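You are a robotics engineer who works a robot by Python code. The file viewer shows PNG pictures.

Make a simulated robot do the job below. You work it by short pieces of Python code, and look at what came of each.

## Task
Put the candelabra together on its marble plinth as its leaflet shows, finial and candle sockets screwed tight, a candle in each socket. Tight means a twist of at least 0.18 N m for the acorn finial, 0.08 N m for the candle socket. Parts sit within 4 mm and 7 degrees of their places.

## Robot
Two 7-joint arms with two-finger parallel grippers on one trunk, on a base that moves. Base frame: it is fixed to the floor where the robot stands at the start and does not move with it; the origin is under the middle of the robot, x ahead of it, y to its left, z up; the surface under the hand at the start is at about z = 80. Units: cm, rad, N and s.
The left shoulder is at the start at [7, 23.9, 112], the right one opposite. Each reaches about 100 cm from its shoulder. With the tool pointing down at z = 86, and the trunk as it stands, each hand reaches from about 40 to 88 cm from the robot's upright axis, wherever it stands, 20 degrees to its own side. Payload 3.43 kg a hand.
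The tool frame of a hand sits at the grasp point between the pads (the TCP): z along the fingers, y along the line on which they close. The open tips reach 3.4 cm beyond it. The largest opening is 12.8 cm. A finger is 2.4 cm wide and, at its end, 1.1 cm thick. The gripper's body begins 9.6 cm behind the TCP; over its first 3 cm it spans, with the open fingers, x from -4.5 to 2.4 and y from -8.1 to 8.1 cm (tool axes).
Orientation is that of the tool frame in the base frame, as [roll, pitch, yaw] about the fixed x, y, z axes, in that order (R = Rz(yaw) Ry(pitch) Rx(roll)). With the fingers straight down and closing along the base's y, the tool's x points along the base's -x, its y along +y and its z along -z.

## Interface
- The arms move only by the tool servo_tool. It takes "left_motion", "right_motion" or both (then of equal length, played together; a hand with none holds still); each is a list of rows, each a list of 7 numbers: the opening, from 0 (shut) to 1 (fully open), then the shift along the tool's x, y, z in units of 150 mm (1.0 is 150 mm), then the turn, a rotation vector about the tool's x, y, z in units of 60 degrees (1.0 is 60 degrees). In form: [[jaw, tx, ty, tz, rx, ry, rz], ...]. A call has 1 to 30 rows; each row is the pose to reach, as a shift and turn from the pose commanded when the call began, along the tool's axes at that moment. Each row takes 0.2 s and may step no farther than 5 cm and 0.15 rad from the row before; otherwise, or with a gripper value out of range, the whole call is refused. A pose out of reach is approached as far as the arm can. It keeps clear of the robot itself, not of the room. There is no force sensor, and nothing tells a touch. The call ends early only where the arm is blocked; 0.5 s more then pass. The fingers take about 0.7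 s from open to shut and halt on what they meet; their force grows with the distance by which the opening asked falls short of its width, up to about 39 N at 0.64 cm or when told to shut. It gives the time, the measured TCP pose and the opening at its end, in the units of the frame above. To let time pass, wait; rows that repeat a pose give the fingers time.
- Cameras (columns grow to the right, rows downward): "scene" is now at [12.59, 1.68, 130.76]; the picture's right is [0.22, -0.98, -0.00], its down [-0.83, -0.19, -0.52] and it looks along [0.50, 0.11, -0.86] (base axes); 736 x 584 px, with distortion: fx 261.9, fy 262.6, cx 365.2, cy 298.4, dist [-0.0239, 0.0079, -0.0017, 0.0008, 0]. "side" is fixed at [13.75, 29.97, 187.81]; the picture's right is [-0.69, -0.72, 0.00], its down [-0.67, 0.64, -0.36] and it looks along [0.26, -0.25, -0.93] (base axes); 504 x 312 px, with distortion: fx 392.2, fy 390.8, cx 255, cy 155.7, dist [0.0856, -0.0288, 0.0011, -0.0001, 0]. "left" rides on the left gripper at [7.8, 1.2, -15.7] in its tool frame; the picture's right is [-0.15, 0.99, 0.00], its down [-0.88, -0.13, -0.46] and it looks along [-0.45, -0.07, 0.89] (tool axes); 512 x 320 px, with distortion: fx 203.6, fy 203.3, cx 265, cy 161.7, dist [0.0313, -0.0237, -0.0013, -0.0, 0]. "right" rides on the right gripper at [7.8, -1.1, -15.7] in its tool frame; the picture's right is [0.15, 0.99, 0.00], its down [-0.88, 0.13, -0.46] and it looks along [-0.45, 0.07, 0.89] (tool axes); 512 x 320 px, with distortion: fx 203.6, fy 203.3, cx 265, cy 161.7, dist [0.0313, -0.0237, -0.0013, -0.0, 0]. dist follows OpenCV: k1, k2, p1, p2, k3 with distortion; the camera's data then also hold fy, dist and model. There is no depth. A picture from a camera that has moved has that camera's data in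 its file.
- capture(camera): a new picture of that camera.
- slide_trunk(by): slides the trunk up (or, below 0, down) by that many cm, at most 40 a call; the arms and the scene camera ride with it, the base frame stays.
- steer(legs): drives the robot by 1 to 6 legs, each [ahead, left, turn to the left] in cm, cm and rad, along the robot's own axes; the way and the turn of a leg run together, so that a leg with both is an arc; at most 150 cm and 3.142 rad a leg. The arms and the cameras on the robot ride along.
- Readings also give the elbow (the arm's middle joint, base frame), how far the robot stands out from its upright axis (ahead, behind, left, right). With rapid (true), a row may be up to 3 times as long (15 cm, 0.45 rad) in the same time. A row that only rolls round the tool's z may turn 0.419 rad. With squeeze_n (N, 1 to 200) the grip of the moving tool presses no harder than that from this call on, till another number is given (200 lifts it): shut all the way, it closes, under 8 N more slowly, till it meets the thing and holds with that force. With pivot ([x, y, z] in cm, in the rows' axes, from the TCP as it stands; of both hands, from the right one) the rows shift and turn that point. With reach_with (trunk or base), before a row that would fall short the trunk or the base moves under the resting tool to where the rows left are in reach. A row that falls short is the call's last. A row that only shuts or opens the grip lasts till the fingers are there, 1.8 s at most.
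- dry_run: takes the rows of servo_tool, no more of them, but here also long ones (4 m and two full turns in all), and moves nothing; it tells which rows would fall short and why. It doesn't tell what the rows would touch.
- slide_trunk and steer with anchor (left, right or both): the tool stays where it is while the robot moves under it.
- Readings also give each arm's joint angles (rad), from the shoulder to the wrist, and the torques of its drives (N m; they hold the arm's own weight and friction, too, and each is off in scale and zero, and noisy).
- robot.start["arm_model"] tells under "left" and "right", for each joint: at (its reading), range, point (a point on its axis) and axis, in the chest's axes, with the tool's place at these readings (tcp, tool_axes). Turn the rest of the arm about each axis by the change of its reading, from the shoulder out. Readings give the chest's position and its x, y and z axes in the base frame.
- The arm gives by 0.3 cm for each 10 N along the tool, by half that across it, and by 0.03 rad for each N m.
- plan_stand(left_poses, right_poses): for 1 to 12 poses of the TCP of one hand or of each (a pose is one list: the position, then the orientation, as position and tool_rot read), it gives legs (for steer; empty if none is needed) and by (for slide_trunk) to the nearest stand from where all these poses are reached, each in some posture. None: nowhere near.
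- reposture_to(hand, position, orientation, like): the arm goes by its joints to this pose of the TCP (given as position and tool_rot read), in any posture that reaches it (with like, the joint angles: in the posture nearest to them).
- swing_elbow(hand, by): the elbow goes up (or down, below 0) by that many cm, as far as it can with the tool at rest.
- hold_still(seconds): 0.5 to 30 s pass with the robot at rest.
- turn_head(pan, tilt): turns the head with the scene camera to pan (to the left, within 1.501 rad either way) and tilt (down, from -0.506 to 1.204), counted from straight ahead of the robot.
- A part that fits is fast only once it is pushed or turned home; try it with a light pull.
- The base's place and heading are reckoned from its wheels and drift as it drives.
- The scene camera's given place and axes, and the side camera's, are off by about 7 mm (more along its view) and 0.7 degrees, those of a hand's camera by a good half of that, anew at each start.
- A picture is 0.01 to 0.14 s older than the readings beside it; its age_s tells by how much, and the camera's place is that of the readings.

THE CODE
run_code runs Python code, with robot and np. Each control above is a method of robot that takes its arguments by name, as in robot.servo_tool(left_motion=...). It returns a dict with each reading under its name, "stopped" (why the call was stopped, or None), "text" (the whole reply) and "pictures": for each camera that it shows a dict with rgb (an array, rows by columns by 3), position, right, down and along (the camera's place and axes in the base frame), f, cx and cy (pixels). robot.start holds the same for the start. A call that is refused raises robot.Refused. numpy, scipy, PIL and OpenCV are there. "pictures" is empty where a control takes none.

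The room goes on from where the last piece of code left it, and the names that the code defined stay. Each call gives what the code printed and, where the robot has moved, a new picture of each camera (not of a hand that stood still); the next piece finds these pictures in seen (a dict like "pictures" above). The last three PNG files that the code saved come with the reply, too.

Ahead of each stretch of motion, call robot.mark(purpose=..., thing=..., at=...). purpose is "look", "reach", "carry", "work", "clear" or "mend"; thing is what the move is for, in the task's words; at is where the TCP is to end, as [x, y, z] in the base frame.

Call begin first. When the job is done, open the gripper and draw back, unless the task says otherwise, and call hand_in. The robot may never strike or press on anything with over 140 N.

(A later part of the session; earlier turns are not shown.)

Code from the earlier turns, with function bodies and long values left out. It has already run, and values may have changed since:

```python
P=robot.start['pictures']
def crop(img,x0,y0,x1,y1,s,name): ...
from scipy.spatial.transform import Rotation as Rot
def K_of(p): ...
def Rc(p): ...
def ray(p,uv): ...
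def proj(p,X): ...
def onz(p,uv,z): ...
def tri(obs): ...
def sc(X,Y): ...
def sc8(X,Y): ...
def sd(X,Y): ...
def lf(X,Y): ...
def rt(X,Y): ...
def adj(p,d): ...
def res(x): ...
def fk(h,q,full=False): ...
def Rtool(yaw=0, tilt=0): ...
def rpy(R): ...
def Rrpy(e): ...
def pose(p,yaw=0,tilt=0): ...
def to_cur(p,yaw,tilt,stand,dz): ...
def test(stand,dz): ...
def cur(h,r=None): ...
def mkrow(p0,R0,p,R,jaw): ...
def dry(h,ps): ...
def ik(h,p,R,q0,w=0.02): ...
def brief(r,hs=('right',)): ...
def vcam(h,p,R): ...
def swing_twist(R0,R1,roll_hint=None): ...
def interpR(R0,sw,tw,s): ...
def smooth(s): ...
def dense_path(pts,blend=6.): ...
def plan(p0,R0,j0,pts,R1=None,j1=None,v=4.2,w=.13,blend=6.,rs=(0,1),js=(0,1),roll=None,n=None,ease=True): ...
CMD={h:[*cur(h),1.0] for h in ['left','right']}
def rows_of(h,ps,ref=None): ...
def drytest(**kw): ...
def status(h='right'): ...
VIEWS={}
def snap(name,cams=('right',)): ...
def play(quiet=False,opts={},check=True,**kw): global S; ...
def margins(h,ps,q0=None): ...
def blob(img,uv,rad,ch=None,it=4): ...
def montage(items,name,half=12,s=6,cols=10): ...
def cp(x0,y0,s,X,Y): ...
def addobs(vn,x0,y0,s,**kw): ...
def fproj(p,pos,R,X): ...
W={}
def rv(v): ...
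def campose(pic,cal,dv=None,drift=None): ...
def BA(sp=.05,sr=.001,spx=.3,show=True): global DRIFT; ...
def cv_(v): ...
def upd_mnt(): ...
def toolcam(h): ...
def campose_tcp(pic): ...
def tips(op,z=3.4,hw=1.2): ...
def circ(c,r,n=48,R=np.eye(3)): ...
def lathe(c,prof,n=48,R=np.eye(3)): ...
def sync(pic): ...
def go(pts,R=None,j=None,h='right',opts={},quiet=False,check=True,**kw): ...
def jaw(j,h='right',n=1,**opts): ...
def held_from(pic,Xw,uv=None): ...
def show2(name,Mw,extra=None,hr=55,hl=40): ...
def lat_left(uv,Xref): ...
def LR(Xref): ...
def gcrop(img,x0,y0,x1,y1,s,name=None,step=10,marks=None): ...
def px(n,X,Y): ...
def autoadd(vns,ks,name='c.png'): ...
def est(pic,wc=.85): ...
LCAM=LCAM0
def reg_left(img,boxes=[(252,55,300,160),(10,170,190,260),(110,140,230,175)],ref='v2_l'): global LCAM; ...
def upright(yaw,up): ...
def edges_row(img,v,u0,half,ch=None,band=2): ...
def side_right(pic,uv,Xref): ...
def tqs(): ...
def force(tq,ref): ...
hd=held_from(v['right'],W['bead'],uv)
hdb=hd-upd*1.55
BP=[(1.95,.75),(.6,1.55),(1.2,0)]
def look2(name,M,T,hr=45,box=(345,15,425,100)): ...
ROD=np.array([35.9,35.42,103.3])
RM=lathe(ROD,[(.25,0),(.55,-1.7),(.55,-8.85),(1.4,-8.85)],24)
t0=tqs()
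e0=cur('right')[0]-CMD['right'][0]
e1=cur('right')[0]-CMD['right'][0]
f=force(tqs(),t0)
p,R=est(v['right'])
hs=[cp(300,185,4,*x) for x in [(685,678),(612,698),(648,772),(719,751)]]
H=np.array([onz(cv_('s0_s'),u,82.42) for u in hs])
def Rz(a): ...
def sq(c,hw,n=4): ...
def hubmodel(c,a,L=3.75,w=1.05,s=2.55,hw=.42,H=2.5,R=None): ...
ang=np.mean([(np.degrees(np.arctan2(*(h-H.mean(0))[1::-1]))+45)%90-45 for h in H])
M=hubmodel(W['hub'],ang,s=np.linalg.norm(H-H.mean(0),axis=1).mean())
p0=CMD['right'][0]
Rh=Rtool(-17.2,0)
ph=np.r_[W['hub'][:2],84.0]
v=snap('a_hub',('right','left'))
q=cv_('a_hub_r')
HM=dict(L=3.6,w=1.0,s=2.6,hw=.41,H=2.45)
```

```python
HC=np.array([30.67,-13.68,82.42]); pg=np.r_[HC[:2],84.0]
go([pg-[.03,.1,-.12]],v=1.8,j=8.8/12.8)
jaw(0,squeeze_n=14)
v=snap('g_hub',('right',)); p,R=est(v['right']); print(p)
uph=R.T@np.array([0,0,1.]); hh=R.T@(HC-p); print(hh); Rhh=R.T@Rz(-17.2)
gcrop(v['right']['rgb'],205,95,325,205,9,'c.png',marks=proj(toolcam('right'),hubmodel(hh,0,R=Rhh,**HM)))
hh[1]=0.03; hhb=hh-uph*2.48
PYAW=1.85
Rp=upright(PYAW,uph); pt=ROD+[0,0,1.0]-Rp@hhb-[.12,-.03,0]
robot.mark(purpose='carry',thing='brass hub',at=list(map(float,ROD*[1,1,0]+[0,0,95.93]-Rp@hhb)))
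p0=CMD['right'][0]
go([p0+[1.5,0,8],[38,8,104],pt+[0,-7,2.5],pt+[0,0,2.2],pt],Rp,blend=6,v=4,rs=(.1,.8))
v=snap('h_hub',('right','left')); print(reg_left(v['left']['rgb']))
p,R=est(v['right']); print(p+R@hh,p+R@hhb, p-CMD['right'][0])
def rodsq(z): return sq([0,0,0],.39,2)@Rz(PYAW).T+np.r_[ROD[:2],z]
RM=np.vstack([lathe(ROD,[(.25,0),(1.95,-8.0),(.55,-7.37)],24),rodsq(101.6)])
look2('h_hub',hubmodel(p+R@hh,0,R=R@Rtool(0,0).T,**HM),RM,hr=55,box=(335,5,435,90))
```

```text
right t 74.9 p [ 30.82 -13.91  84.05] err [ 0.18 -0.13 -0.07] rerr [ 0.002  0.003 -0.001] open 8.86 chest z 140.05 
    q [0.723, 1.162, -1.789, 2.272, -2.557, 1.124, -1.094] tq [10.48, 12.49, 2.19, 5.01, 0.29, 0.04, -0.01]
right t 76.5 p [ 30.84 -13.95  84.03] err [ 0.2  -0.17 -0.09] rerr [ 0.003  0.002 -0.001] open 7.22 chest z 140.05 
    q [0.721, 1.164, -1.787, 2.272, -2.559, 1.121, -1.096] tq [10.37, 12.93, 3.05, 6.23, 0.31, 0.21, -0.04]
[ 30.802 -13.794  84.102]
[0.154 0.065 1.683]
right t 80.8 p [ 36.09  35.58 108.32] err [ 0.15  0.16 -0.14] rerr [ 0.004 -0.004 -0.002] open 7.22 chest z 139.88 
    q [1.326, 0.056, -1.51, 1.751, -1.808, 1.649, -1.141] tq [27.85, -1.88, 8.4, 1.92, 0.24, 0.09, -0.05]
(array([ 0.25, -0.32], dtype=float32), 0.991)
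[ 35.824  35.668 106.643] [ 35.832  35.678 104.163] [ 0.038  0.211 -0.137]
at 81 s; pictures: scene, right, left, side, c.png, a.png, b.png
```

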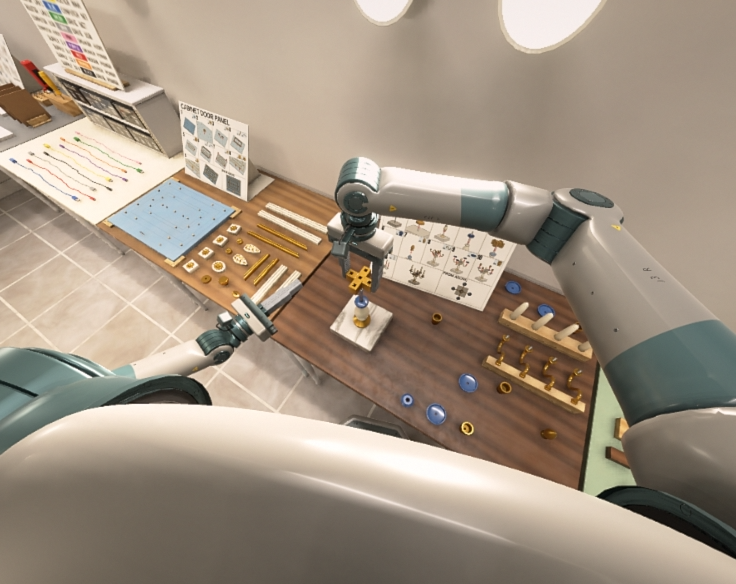

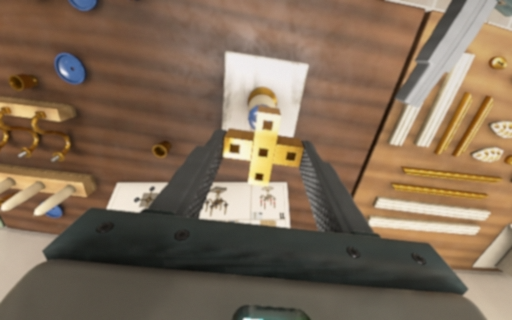

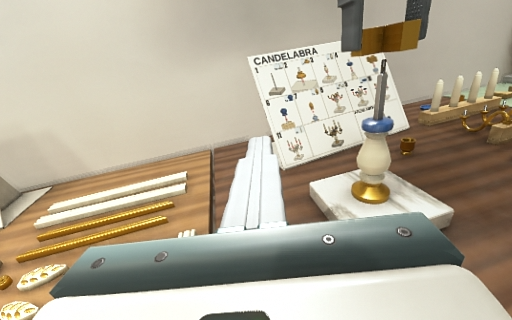

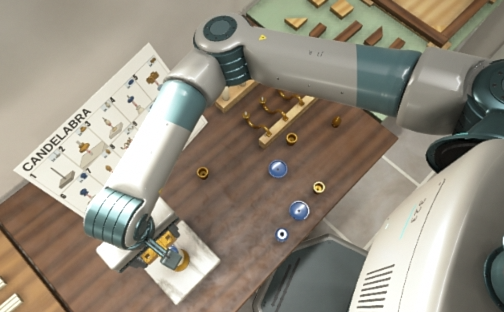

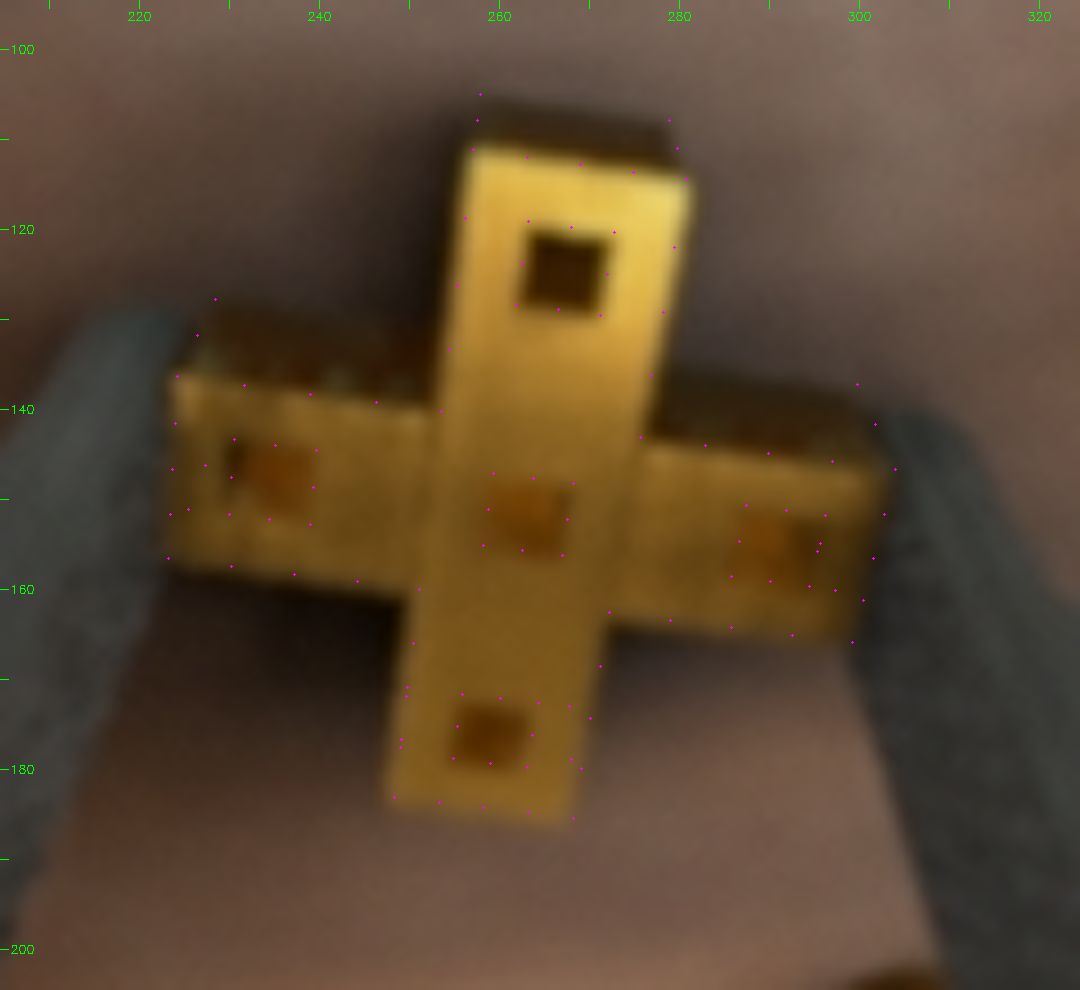

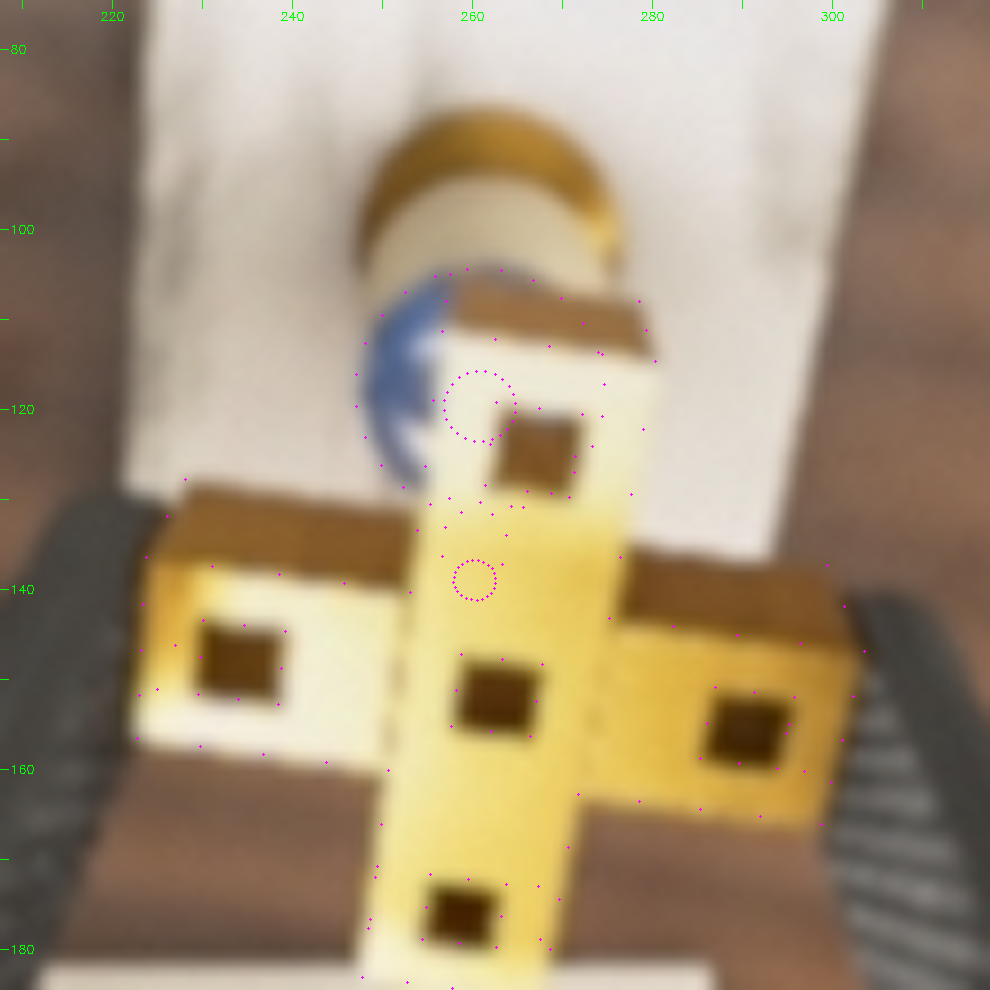

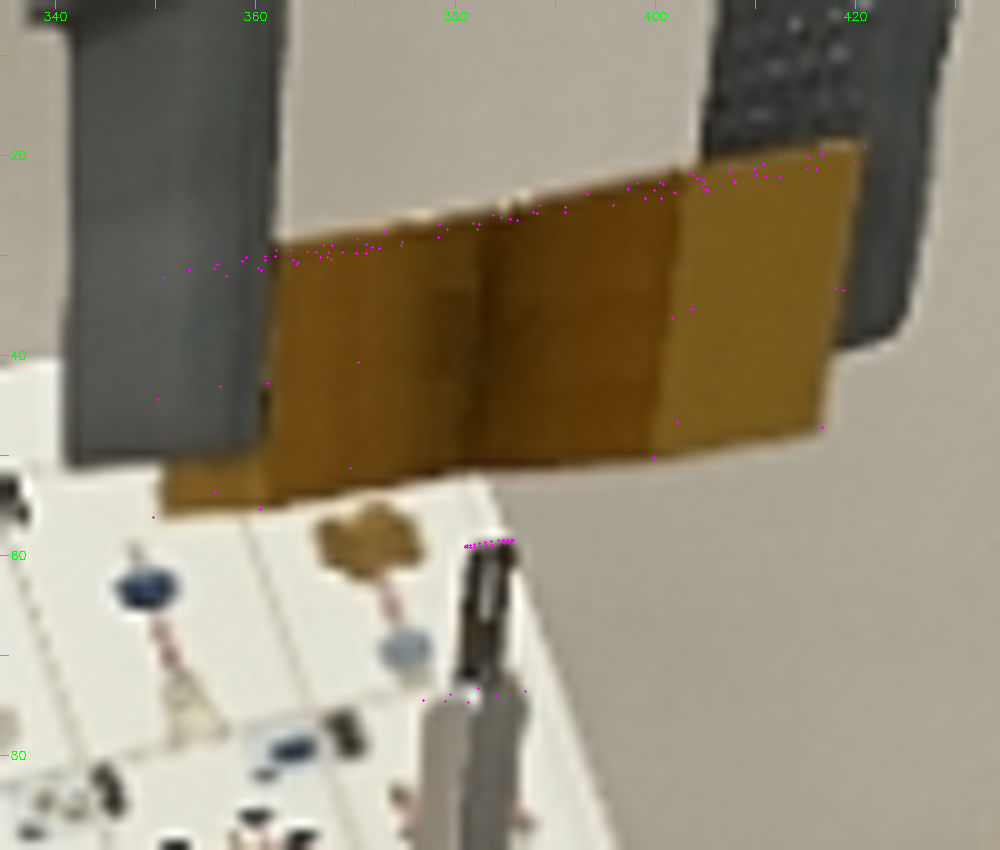

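```python
def line_fit(img,a,b,half=3.5,n=25,ch=None):
    "sub-pixel points on the strongest edge near the segment a-b"
    from scipy.ndimage import map_coordinates, gaussian_filter
    I=img.astype(float); I=gaussian_filter(I.mean(2) if ch is None else I[...,ch],.5)
    a=np.array(a,float);b=np.array(b,float);t=(b-a)/np.linalg.norm(b-a);nr=np.array([-t[1],t[0]]); s=np.linspace(-half,half,71); out=[]
    for f in np.linspace(0,1,n):
        c=a+(b-a)*f; pr=map_coordinates(I,[c[1]+s*nr[1],c[0]+s*nr[0]],order=3); g=np.abs(np.gradient(pr)); w=np.clip(g-.5*g.max(),0,None)
        out.append(c+nr*(w*s).sum()/w.sum())
    return np.array(out)
def plinth_edges(pic,c,a,hw=7.5,z=83.3,segs=None):
    q=cv_(pic); res=[]
    for k,(f0,f1) in segs.items():
        A=np.r_[c[:2],z]+Rz(a+90*k)@[hw,hw*f0,0]; B=np.r_[c[:2],z]+Rz(a+90*k)@[hw,hw*f1,0]
        pts=line_fit(pic['rgb'],proj(q,A),proj(q,B)); X=np.array([onz(q,u,z) for u in pts]); L=(X-np.r_[c[:2],z])@Rz(a+90*k)
        m=np.polyfit(L[:,1],L[:,0],1); print('edge',k,'dist',m[1].round(2),'yaw',(a-np.degrees(m[0])).round(2),'rms',np.std(L[:,0]-np.polyval(m,L[:,1])).round(3))
plinth_edges(v['right'],ROD,PYAW,segs={1:(-.8,.8),2:(-.8,.8),3:(-.8,.8)})
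print('tool heading',np.degrees(np.arctan2(-R[1,0],-R[0,0])))
for vv,hf_,ch in [(98,17,2)]:
    c,w=edges_row(v['right']['rgb'],vv,262,hf_,ch,1); print(vv,c,w,side_right(v['right'],(c,vv),ROD))
tc=toolcam('right')
HH=[]
for k,u in enumerate([(262.8,152.2),(267.2,125),(234,148),(290.6,155.7),(258.7,176.2)]):
    b=blob(v['right']['rgb'],u,8,0); o,d=ray(tc,b); HH.append(o+d*((hh-o)@uph)/(d@uph))
HH=np.array(HH); print(HH,HH.mean(0),np.degrees(np.arctan2(HH[1,1]-HH[4,1],HH[1,0]-HH[4,0])),np.degrees(np.arctan2(HH[2,0]-HH[3,0],HH[3,1]-HH[2,1])))
```

```text
edge 1 dist 7.46 yaw 2.45 rms 0.024
edge 2 dist 7.61 yaw 1.74 rms 0.017
edge 3 dist 7.33 yaw 1.31 rms 0.036
tool heading 1.691199868283662
98 261.8295739348371 28.375939849624046 (0.068, 79.7)
[[ 0.097  0.035  1.683]
 [ 2.715  0.068  1.693]
 [ 0.134 -2.609  1.675]
 [ 0.083  2.65   1.691]
 [-2.528 -0.001  1.673]] [0.1   0.029 1.683] 0.7534415137296951 0.554012190441348
at 81 s; pictures: none, as the robot has not moved
```

```python
hh=np.array([.1,.03,1.683]); hhb=hh-uph*2.48
p0,R0,_=CMD['right']
go([p0+[.045,-.19,-.55]],Rz(.8)@R0,n=3)
def hubcheck(name):
    v=snap(name,('right','left')); print(reg_left(v['left']['rgb']))
    p,R=campose_tcp(v['right']); print('hub bottom',p+R@hhb,'heading',np.degrees(np.arctan2(-R[1,0],-R[0,0])))
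    plinth_edges(v['right'],ROD,PYAW,segs={1:(-.8,.5),2:(-.8,.8),3:(-.8,.5)})
    look2(name,hubmodel(p+R@hh,0,R=R@Rtool(.65,0).T,**HM),RM,hr=55,box=(335,15,435,100))
    return v
v=hubcheck('h_hub2')
```

```text
right t 82.7 p [ 36.22  35.16 107.88] err [ 0.23 -0.07 -0.03] rerr [ 0.002 -0.002 -0.002] open 7.22 chest z 139.88 
    q [1.323, 0.063, -1.517, 1.754, -1.81, 1.646, -1.161] tq [28.63, -1.68, 8.76, 2.3, 0.47, 0.14, -0.06]
(array([ 0.27, -0.29], dtype=float32), 0.991)
hub bottom [ 36.003  35.351 103.706] heading 2.53597200625703
edge 1 dist 7.49 yaw 2.19 rms 0.022
edge 2 dist 7.56 yaw 1.68 rms 0.017
edge 3 dist 7.31 yaw 1.01 rms 0.032
at 83 s; pictures: scene, right, left, side, a.png, b.png
```

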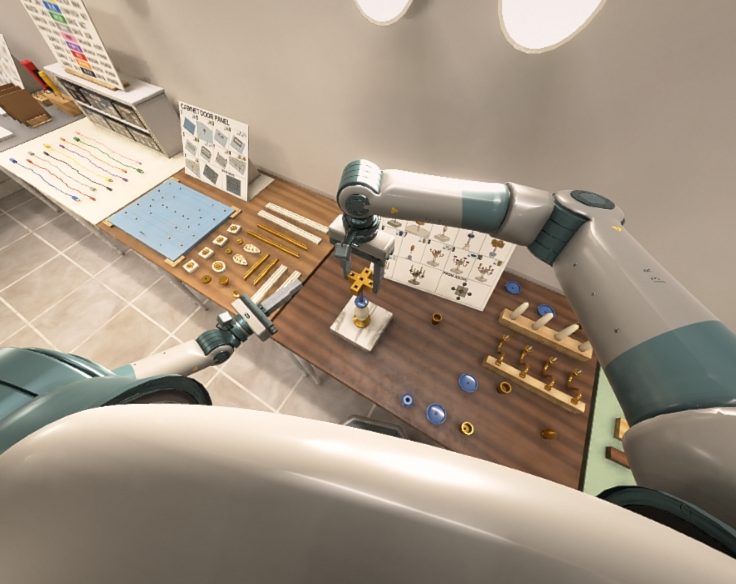

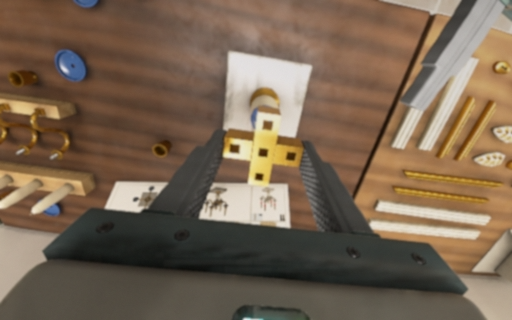

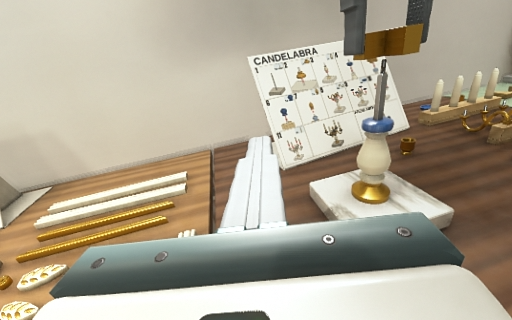

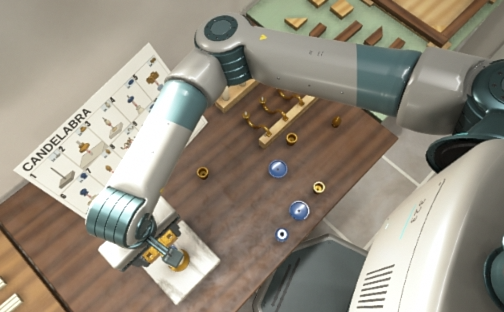

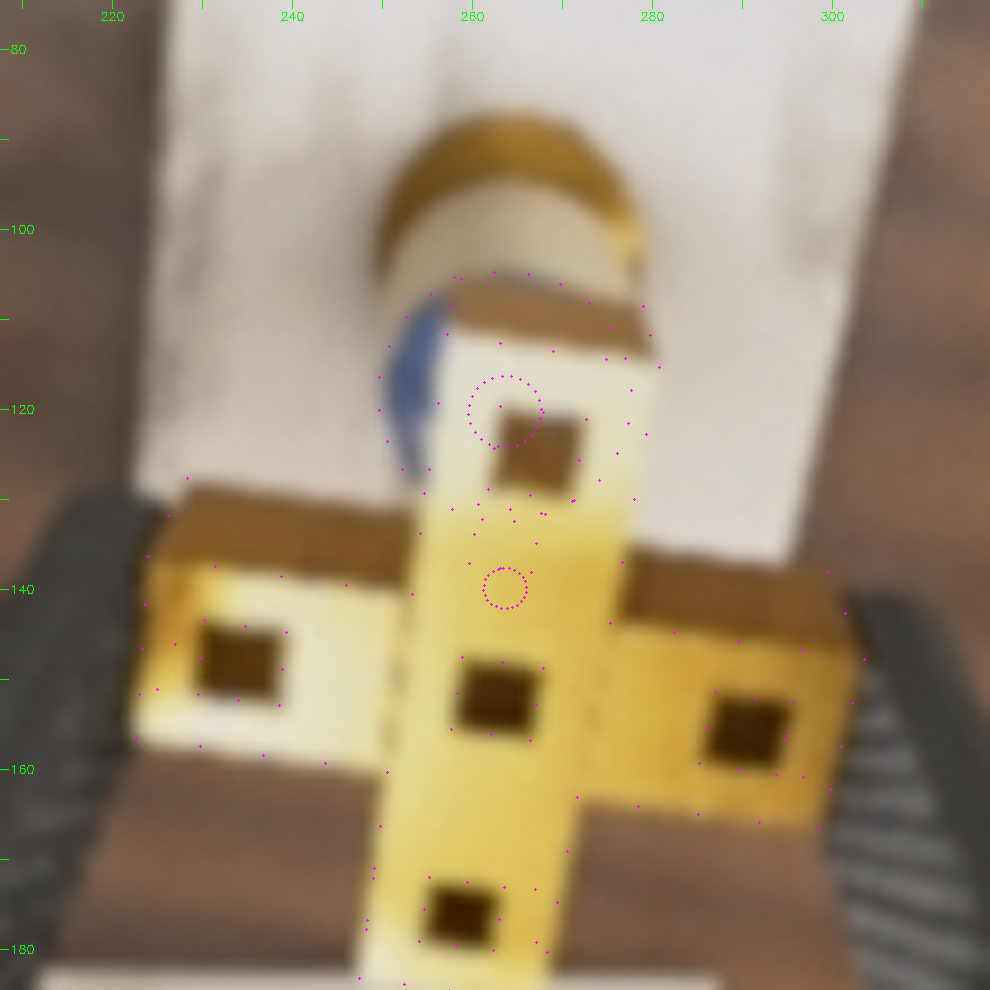

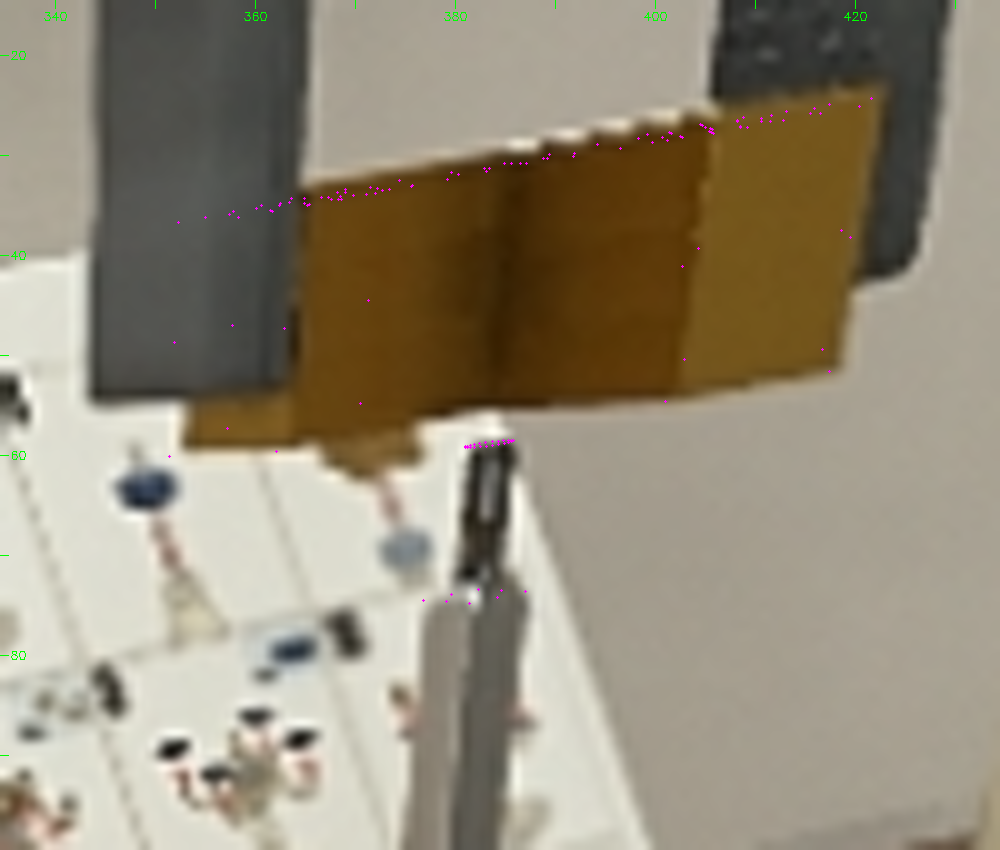

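```python
p0,R0,_=CMD['right']; t0=tqs()
go([p0+[-.04,.11,-.2],p0+[-.04,.11,-.8]],Rz(-.2)@R0,n=4,blend=.1,ease=False); print(force(tqs(),t0))
v=hubcheck('h_hub3')
```

```text
right t 83.9 p [ 36.02  35.14 107.07] err [ 0.07 -0.2  -0.04] rerr [-0.002  0.    -0.007] open 7.22 chest z 139.88 
    q [1.312, 0.061, -1.525, 1.749, -1.82, 1.639, -1.154] tq [27.68, -3.24, 8.38, 1.37, 0.35, 0.09, -0.13]
[-0.1 -0.6  1.9]
(array([ 0.28, -0.29], dtype=float32), 0.991)
hub bottom [ 35.786  35.272 102.959] heading 2.0241433972782747
edge 1 dist 7.4 yaw 2.07 rms 0.029
edge 2 dist 7.67 yaw 1.67 rms 0.018
edge 3 dist 7.41 yaw 0.91 rms 0.04
at 84 s; pictures: scene, right, side, a.png, b.png
```

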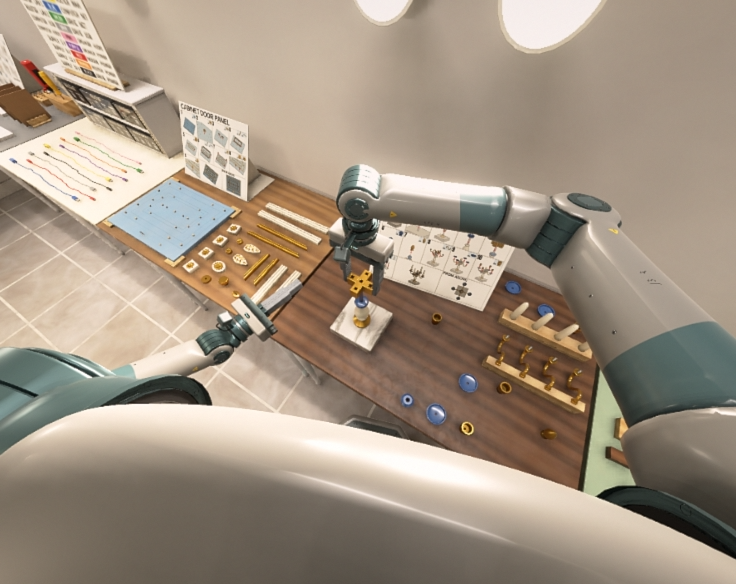

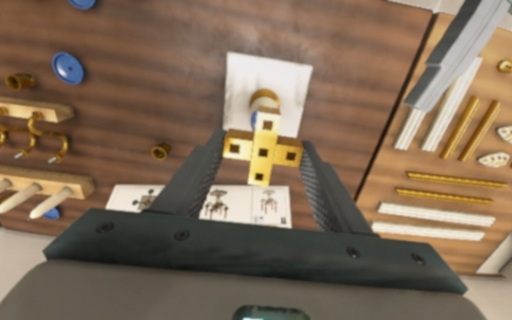

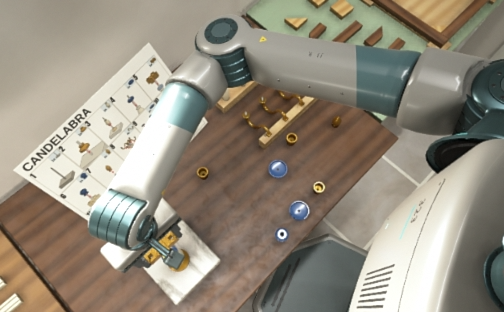

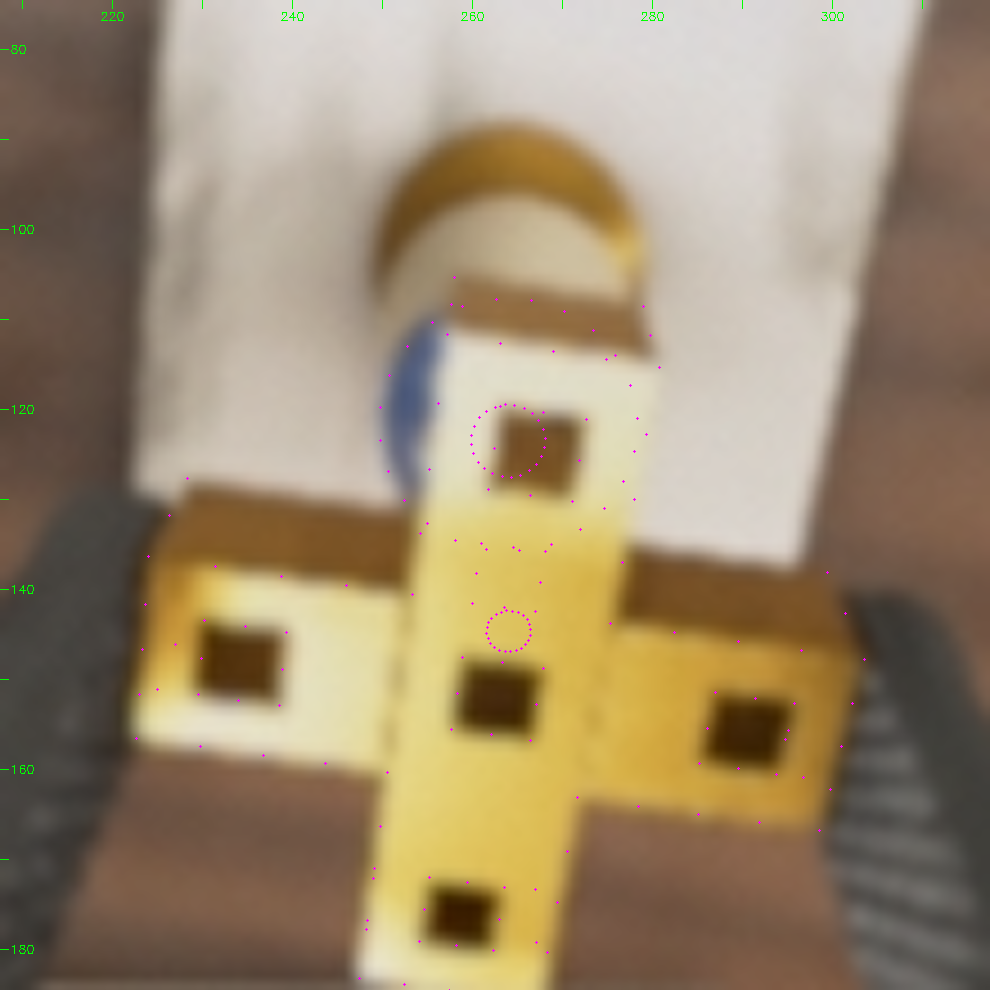

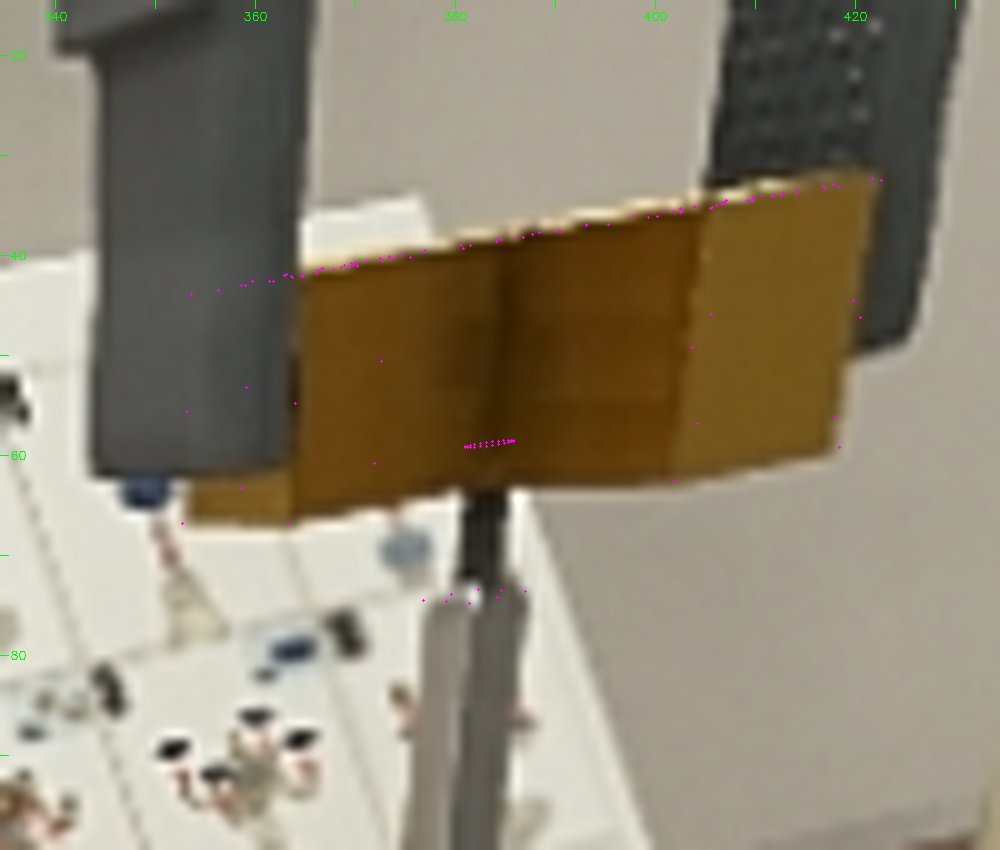

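```python
p0,R0,_=CMD['right']; t0=tqs()
go([p0+[.07,.11,-.2],p0+[.07,.11,-1.15]],Rz(.1)@R0,n=5,blend=.1,ease=False); print(force(tqs(),t0))
v=hubcheck('h_hub4')
```

```text
right t 85.3 p [ 36.12  35.38 105.98] err [ 0.1  -0.07  0.02] rerr [-0.002  0.    -0.009] open 7.22 chest z 139.88 
    q [1.3, 0.059, -1.539, 1.737, -1.836, 1.625, -1.161] tq [27.62, -3.34, 8.6, 2.56, 0.37, -0.04, -0.04]
[ 0.8 -0.2 -0.7]
(array([ 0.31, -0.31], dtype=float32), 0.99)
hub bottom [ 36.027  35.375 101.869] heading 2.029892741667392
edge 1 dist 7.43 yaw 3.12 rms 0.138
edge 2 dist 7.47 yaw 1.75 rms 0.015
edge 3 dist 7.4 yaw 1.34 rms 0.035
at 85 s; pictures: scene, right, side, a.png, b.png
```

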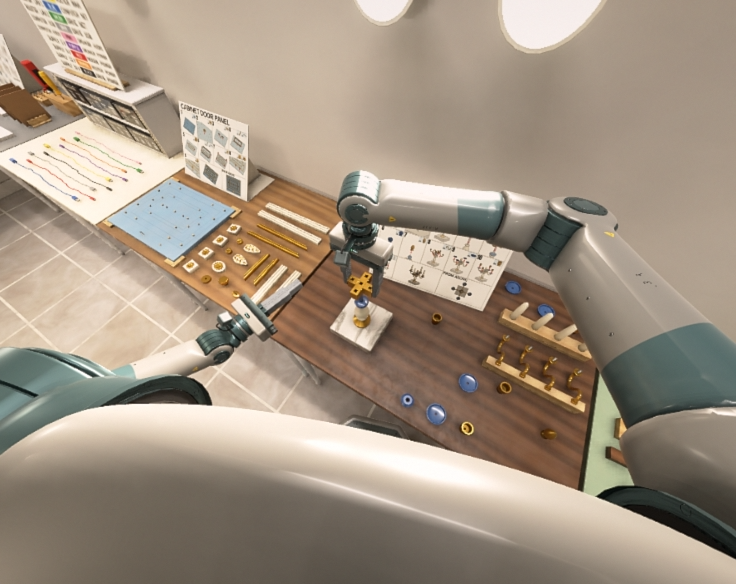

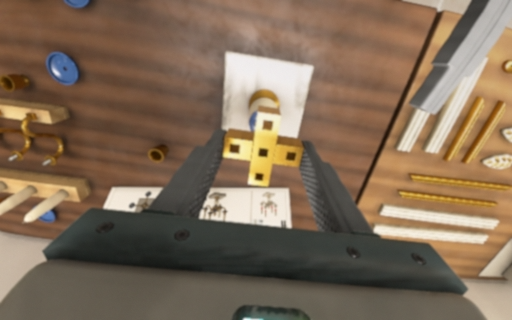

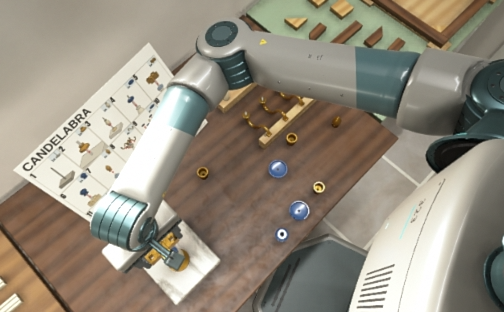

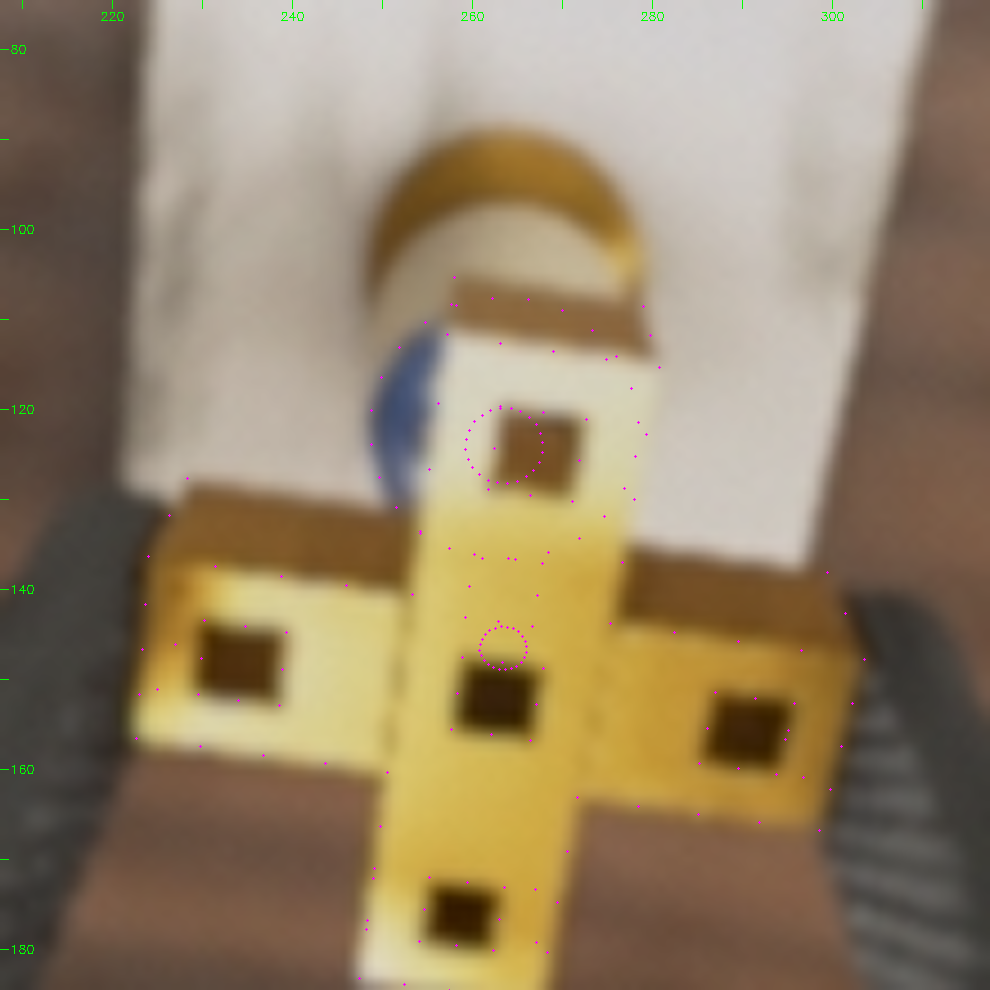

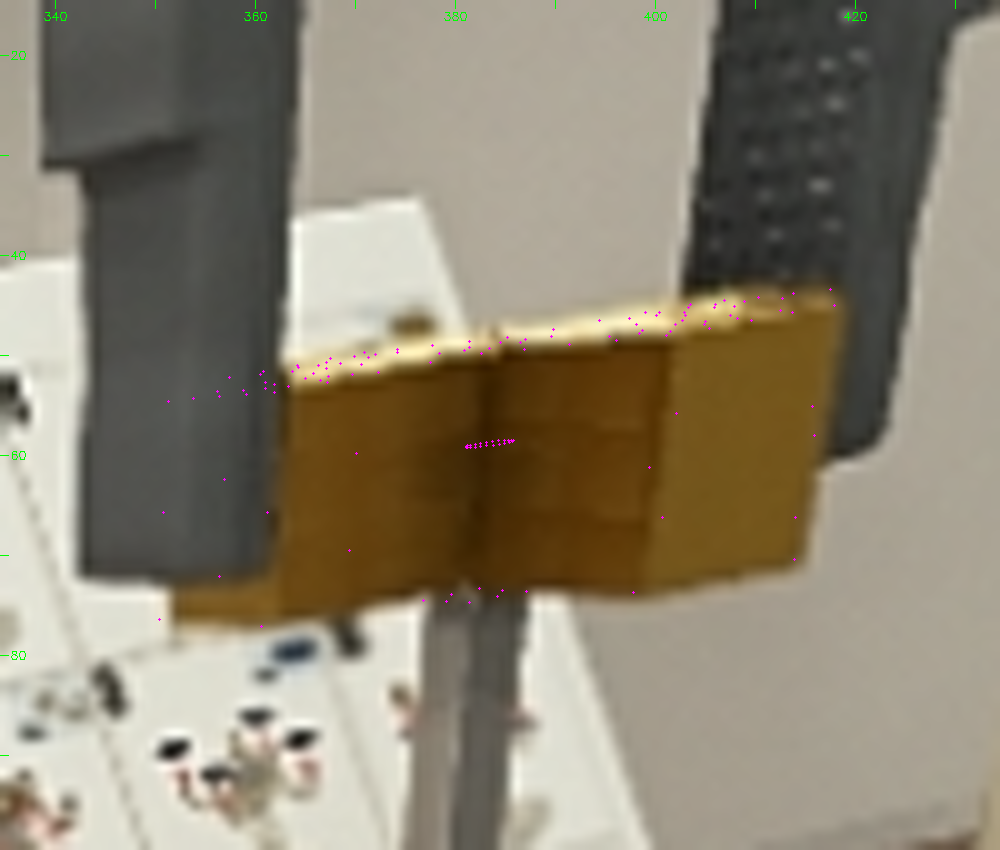

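```python
p0,R0,_=CMD['right']; t0=tqs()
go([p0+[.04,.07,-.1],p0+[.04,.07,-.8]],Rz(.2)@R0,n=5,blend=.05,ease=False); print(force(tqs(),t0))
v=hubcheck('h_hub5')
```

```text
right t 86.7 p [ 36.1   35.44 105.22] err [ 0.04 -0.08  0.06] rerr [-0.004  0.003 -0.004] open 7.22 chest z 139.89 
    q [1.292, 0.059, -1.548, 1.728, -1.845, 1.614, -1.176] tq [28.29, -1.24, 8.42, 1.6, -0.09, 0.45, -0.12]
[-2.8  1.   0.3]
(array([ 0.3 , -0.25], dtype=float32), 0.99)
hub bottom [ 36.042  35.536 101.   ] heading 2.5325210488914642
edge 1 dist 7.5 yaw 2.76 rms 0.127
edge 2 dist 7.44 yaw 1.69 rms 0.016
edge 3 dist 7.28 yaw 1.1 rms 0.05
at 87 s; pictures: scene, right, side, a.png, b.png
```

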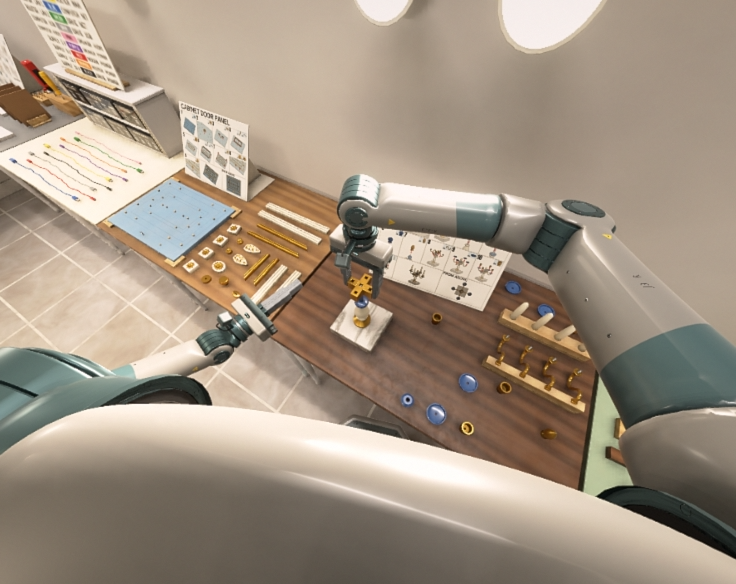

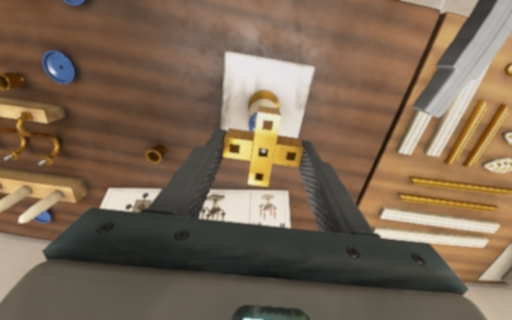

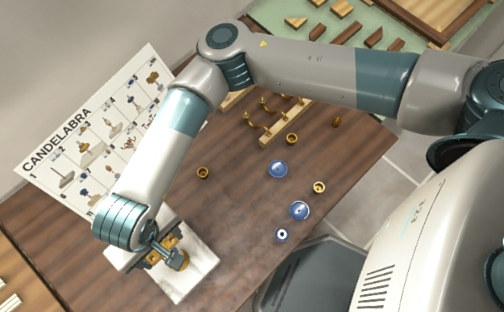

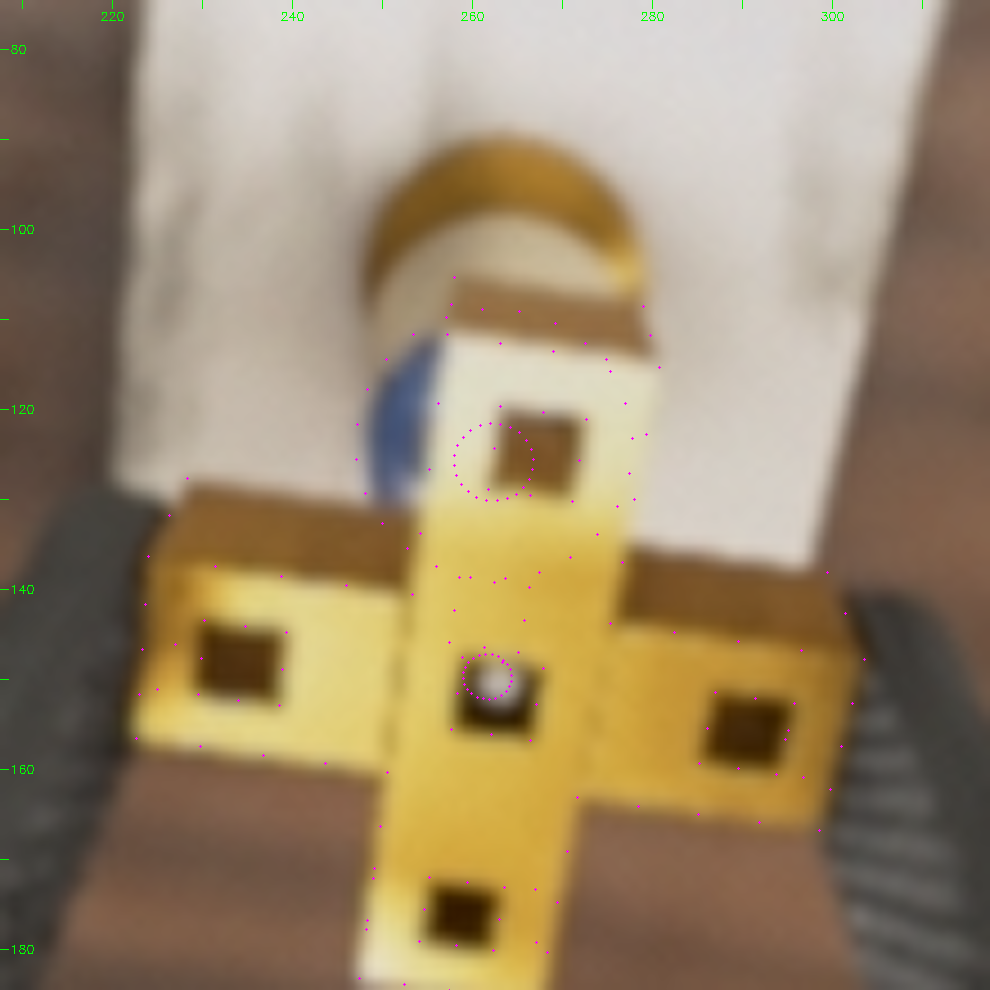

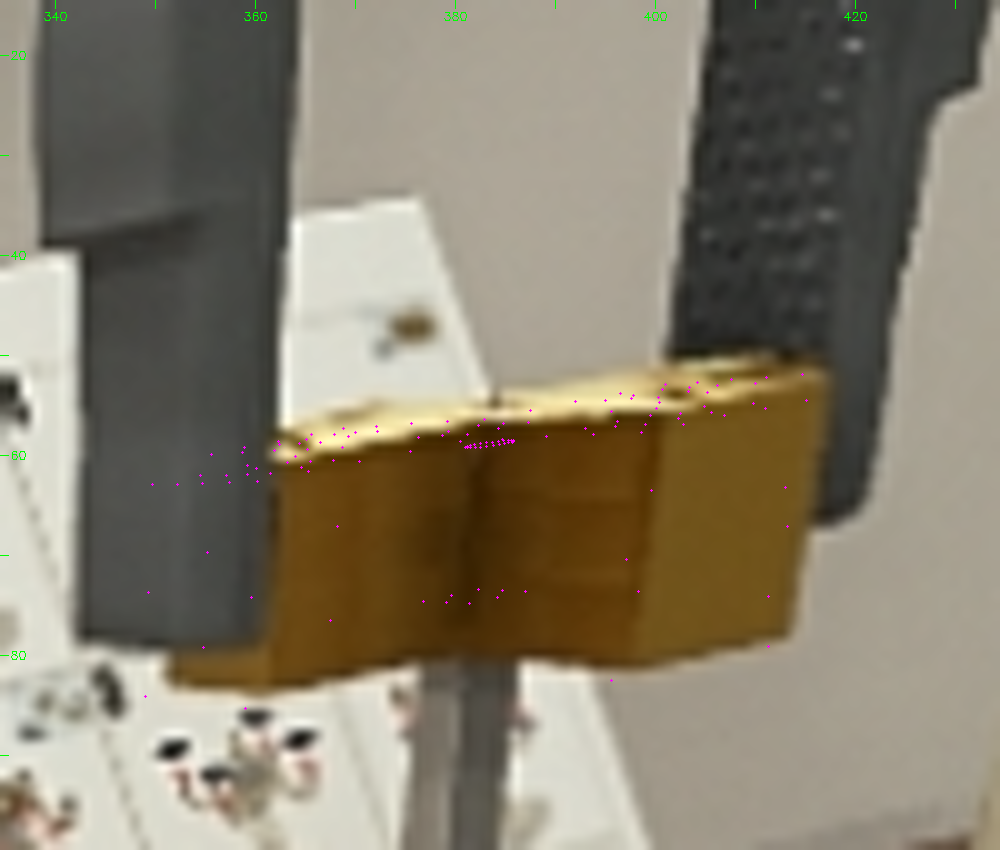

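```python
p0=CMD['right'][0]
go([p0+[-.12,.02,-2.6]],v=.8); f=force(tqs(),t0); print(f)
assert f[2]<8
go([CMD['right'][0]+np.r_[np.clip(f[:2]*.04,-.12,.12),-2.55]],v=.8); print(force(tqs(),t0))
v=snap('h_hub6',('right','left')); print(reg_left(v['left']['rgb']))
p,R=est(v['right']); print(p+R@hhb)
look2('h_hub6',hubmodel(p+R@hh,0,R=R@Rtool(.65,0).T,**HM),RM,hr=55,box=(330,50,430,150))
```

```text
right t 88.2 p [ 36.14  35.4  102.66] err [ 0.2  -0.14  0.1 ] rerr [-0.003  0.003 -0.004] open 7.22 chest z 140.13 
    q [1.26, 0.056, -1.576, 1.7, -1.878, 1.583, -1.192] tq [28.35, -2.27, 8.14, 0.46, -0.74, 0.24, -0.14]
[-4.5 -1.   2.3]
right t 89.7 p [ 36.06  35.38 100.08] err [ 0.24 -0.12  0.07] rerr [-0.003 -0.001 -0.003] open 7.22 chest z 140.05 
    q [1.229, 0.054, -1.607, 1.679, -1.916, 1.553, -1.201] tq [27.24, -3.63, 8.38, 2.43, 0.28, -0.34, -0.05]
[ 0.1 -1.3  1.5]
(array([ 0.23, -0.3 ], dtype=float32), 0.991)
[35.743 35.466 95.957]
at 90 s; pictures: scene, right, side, a.png, b.png
```

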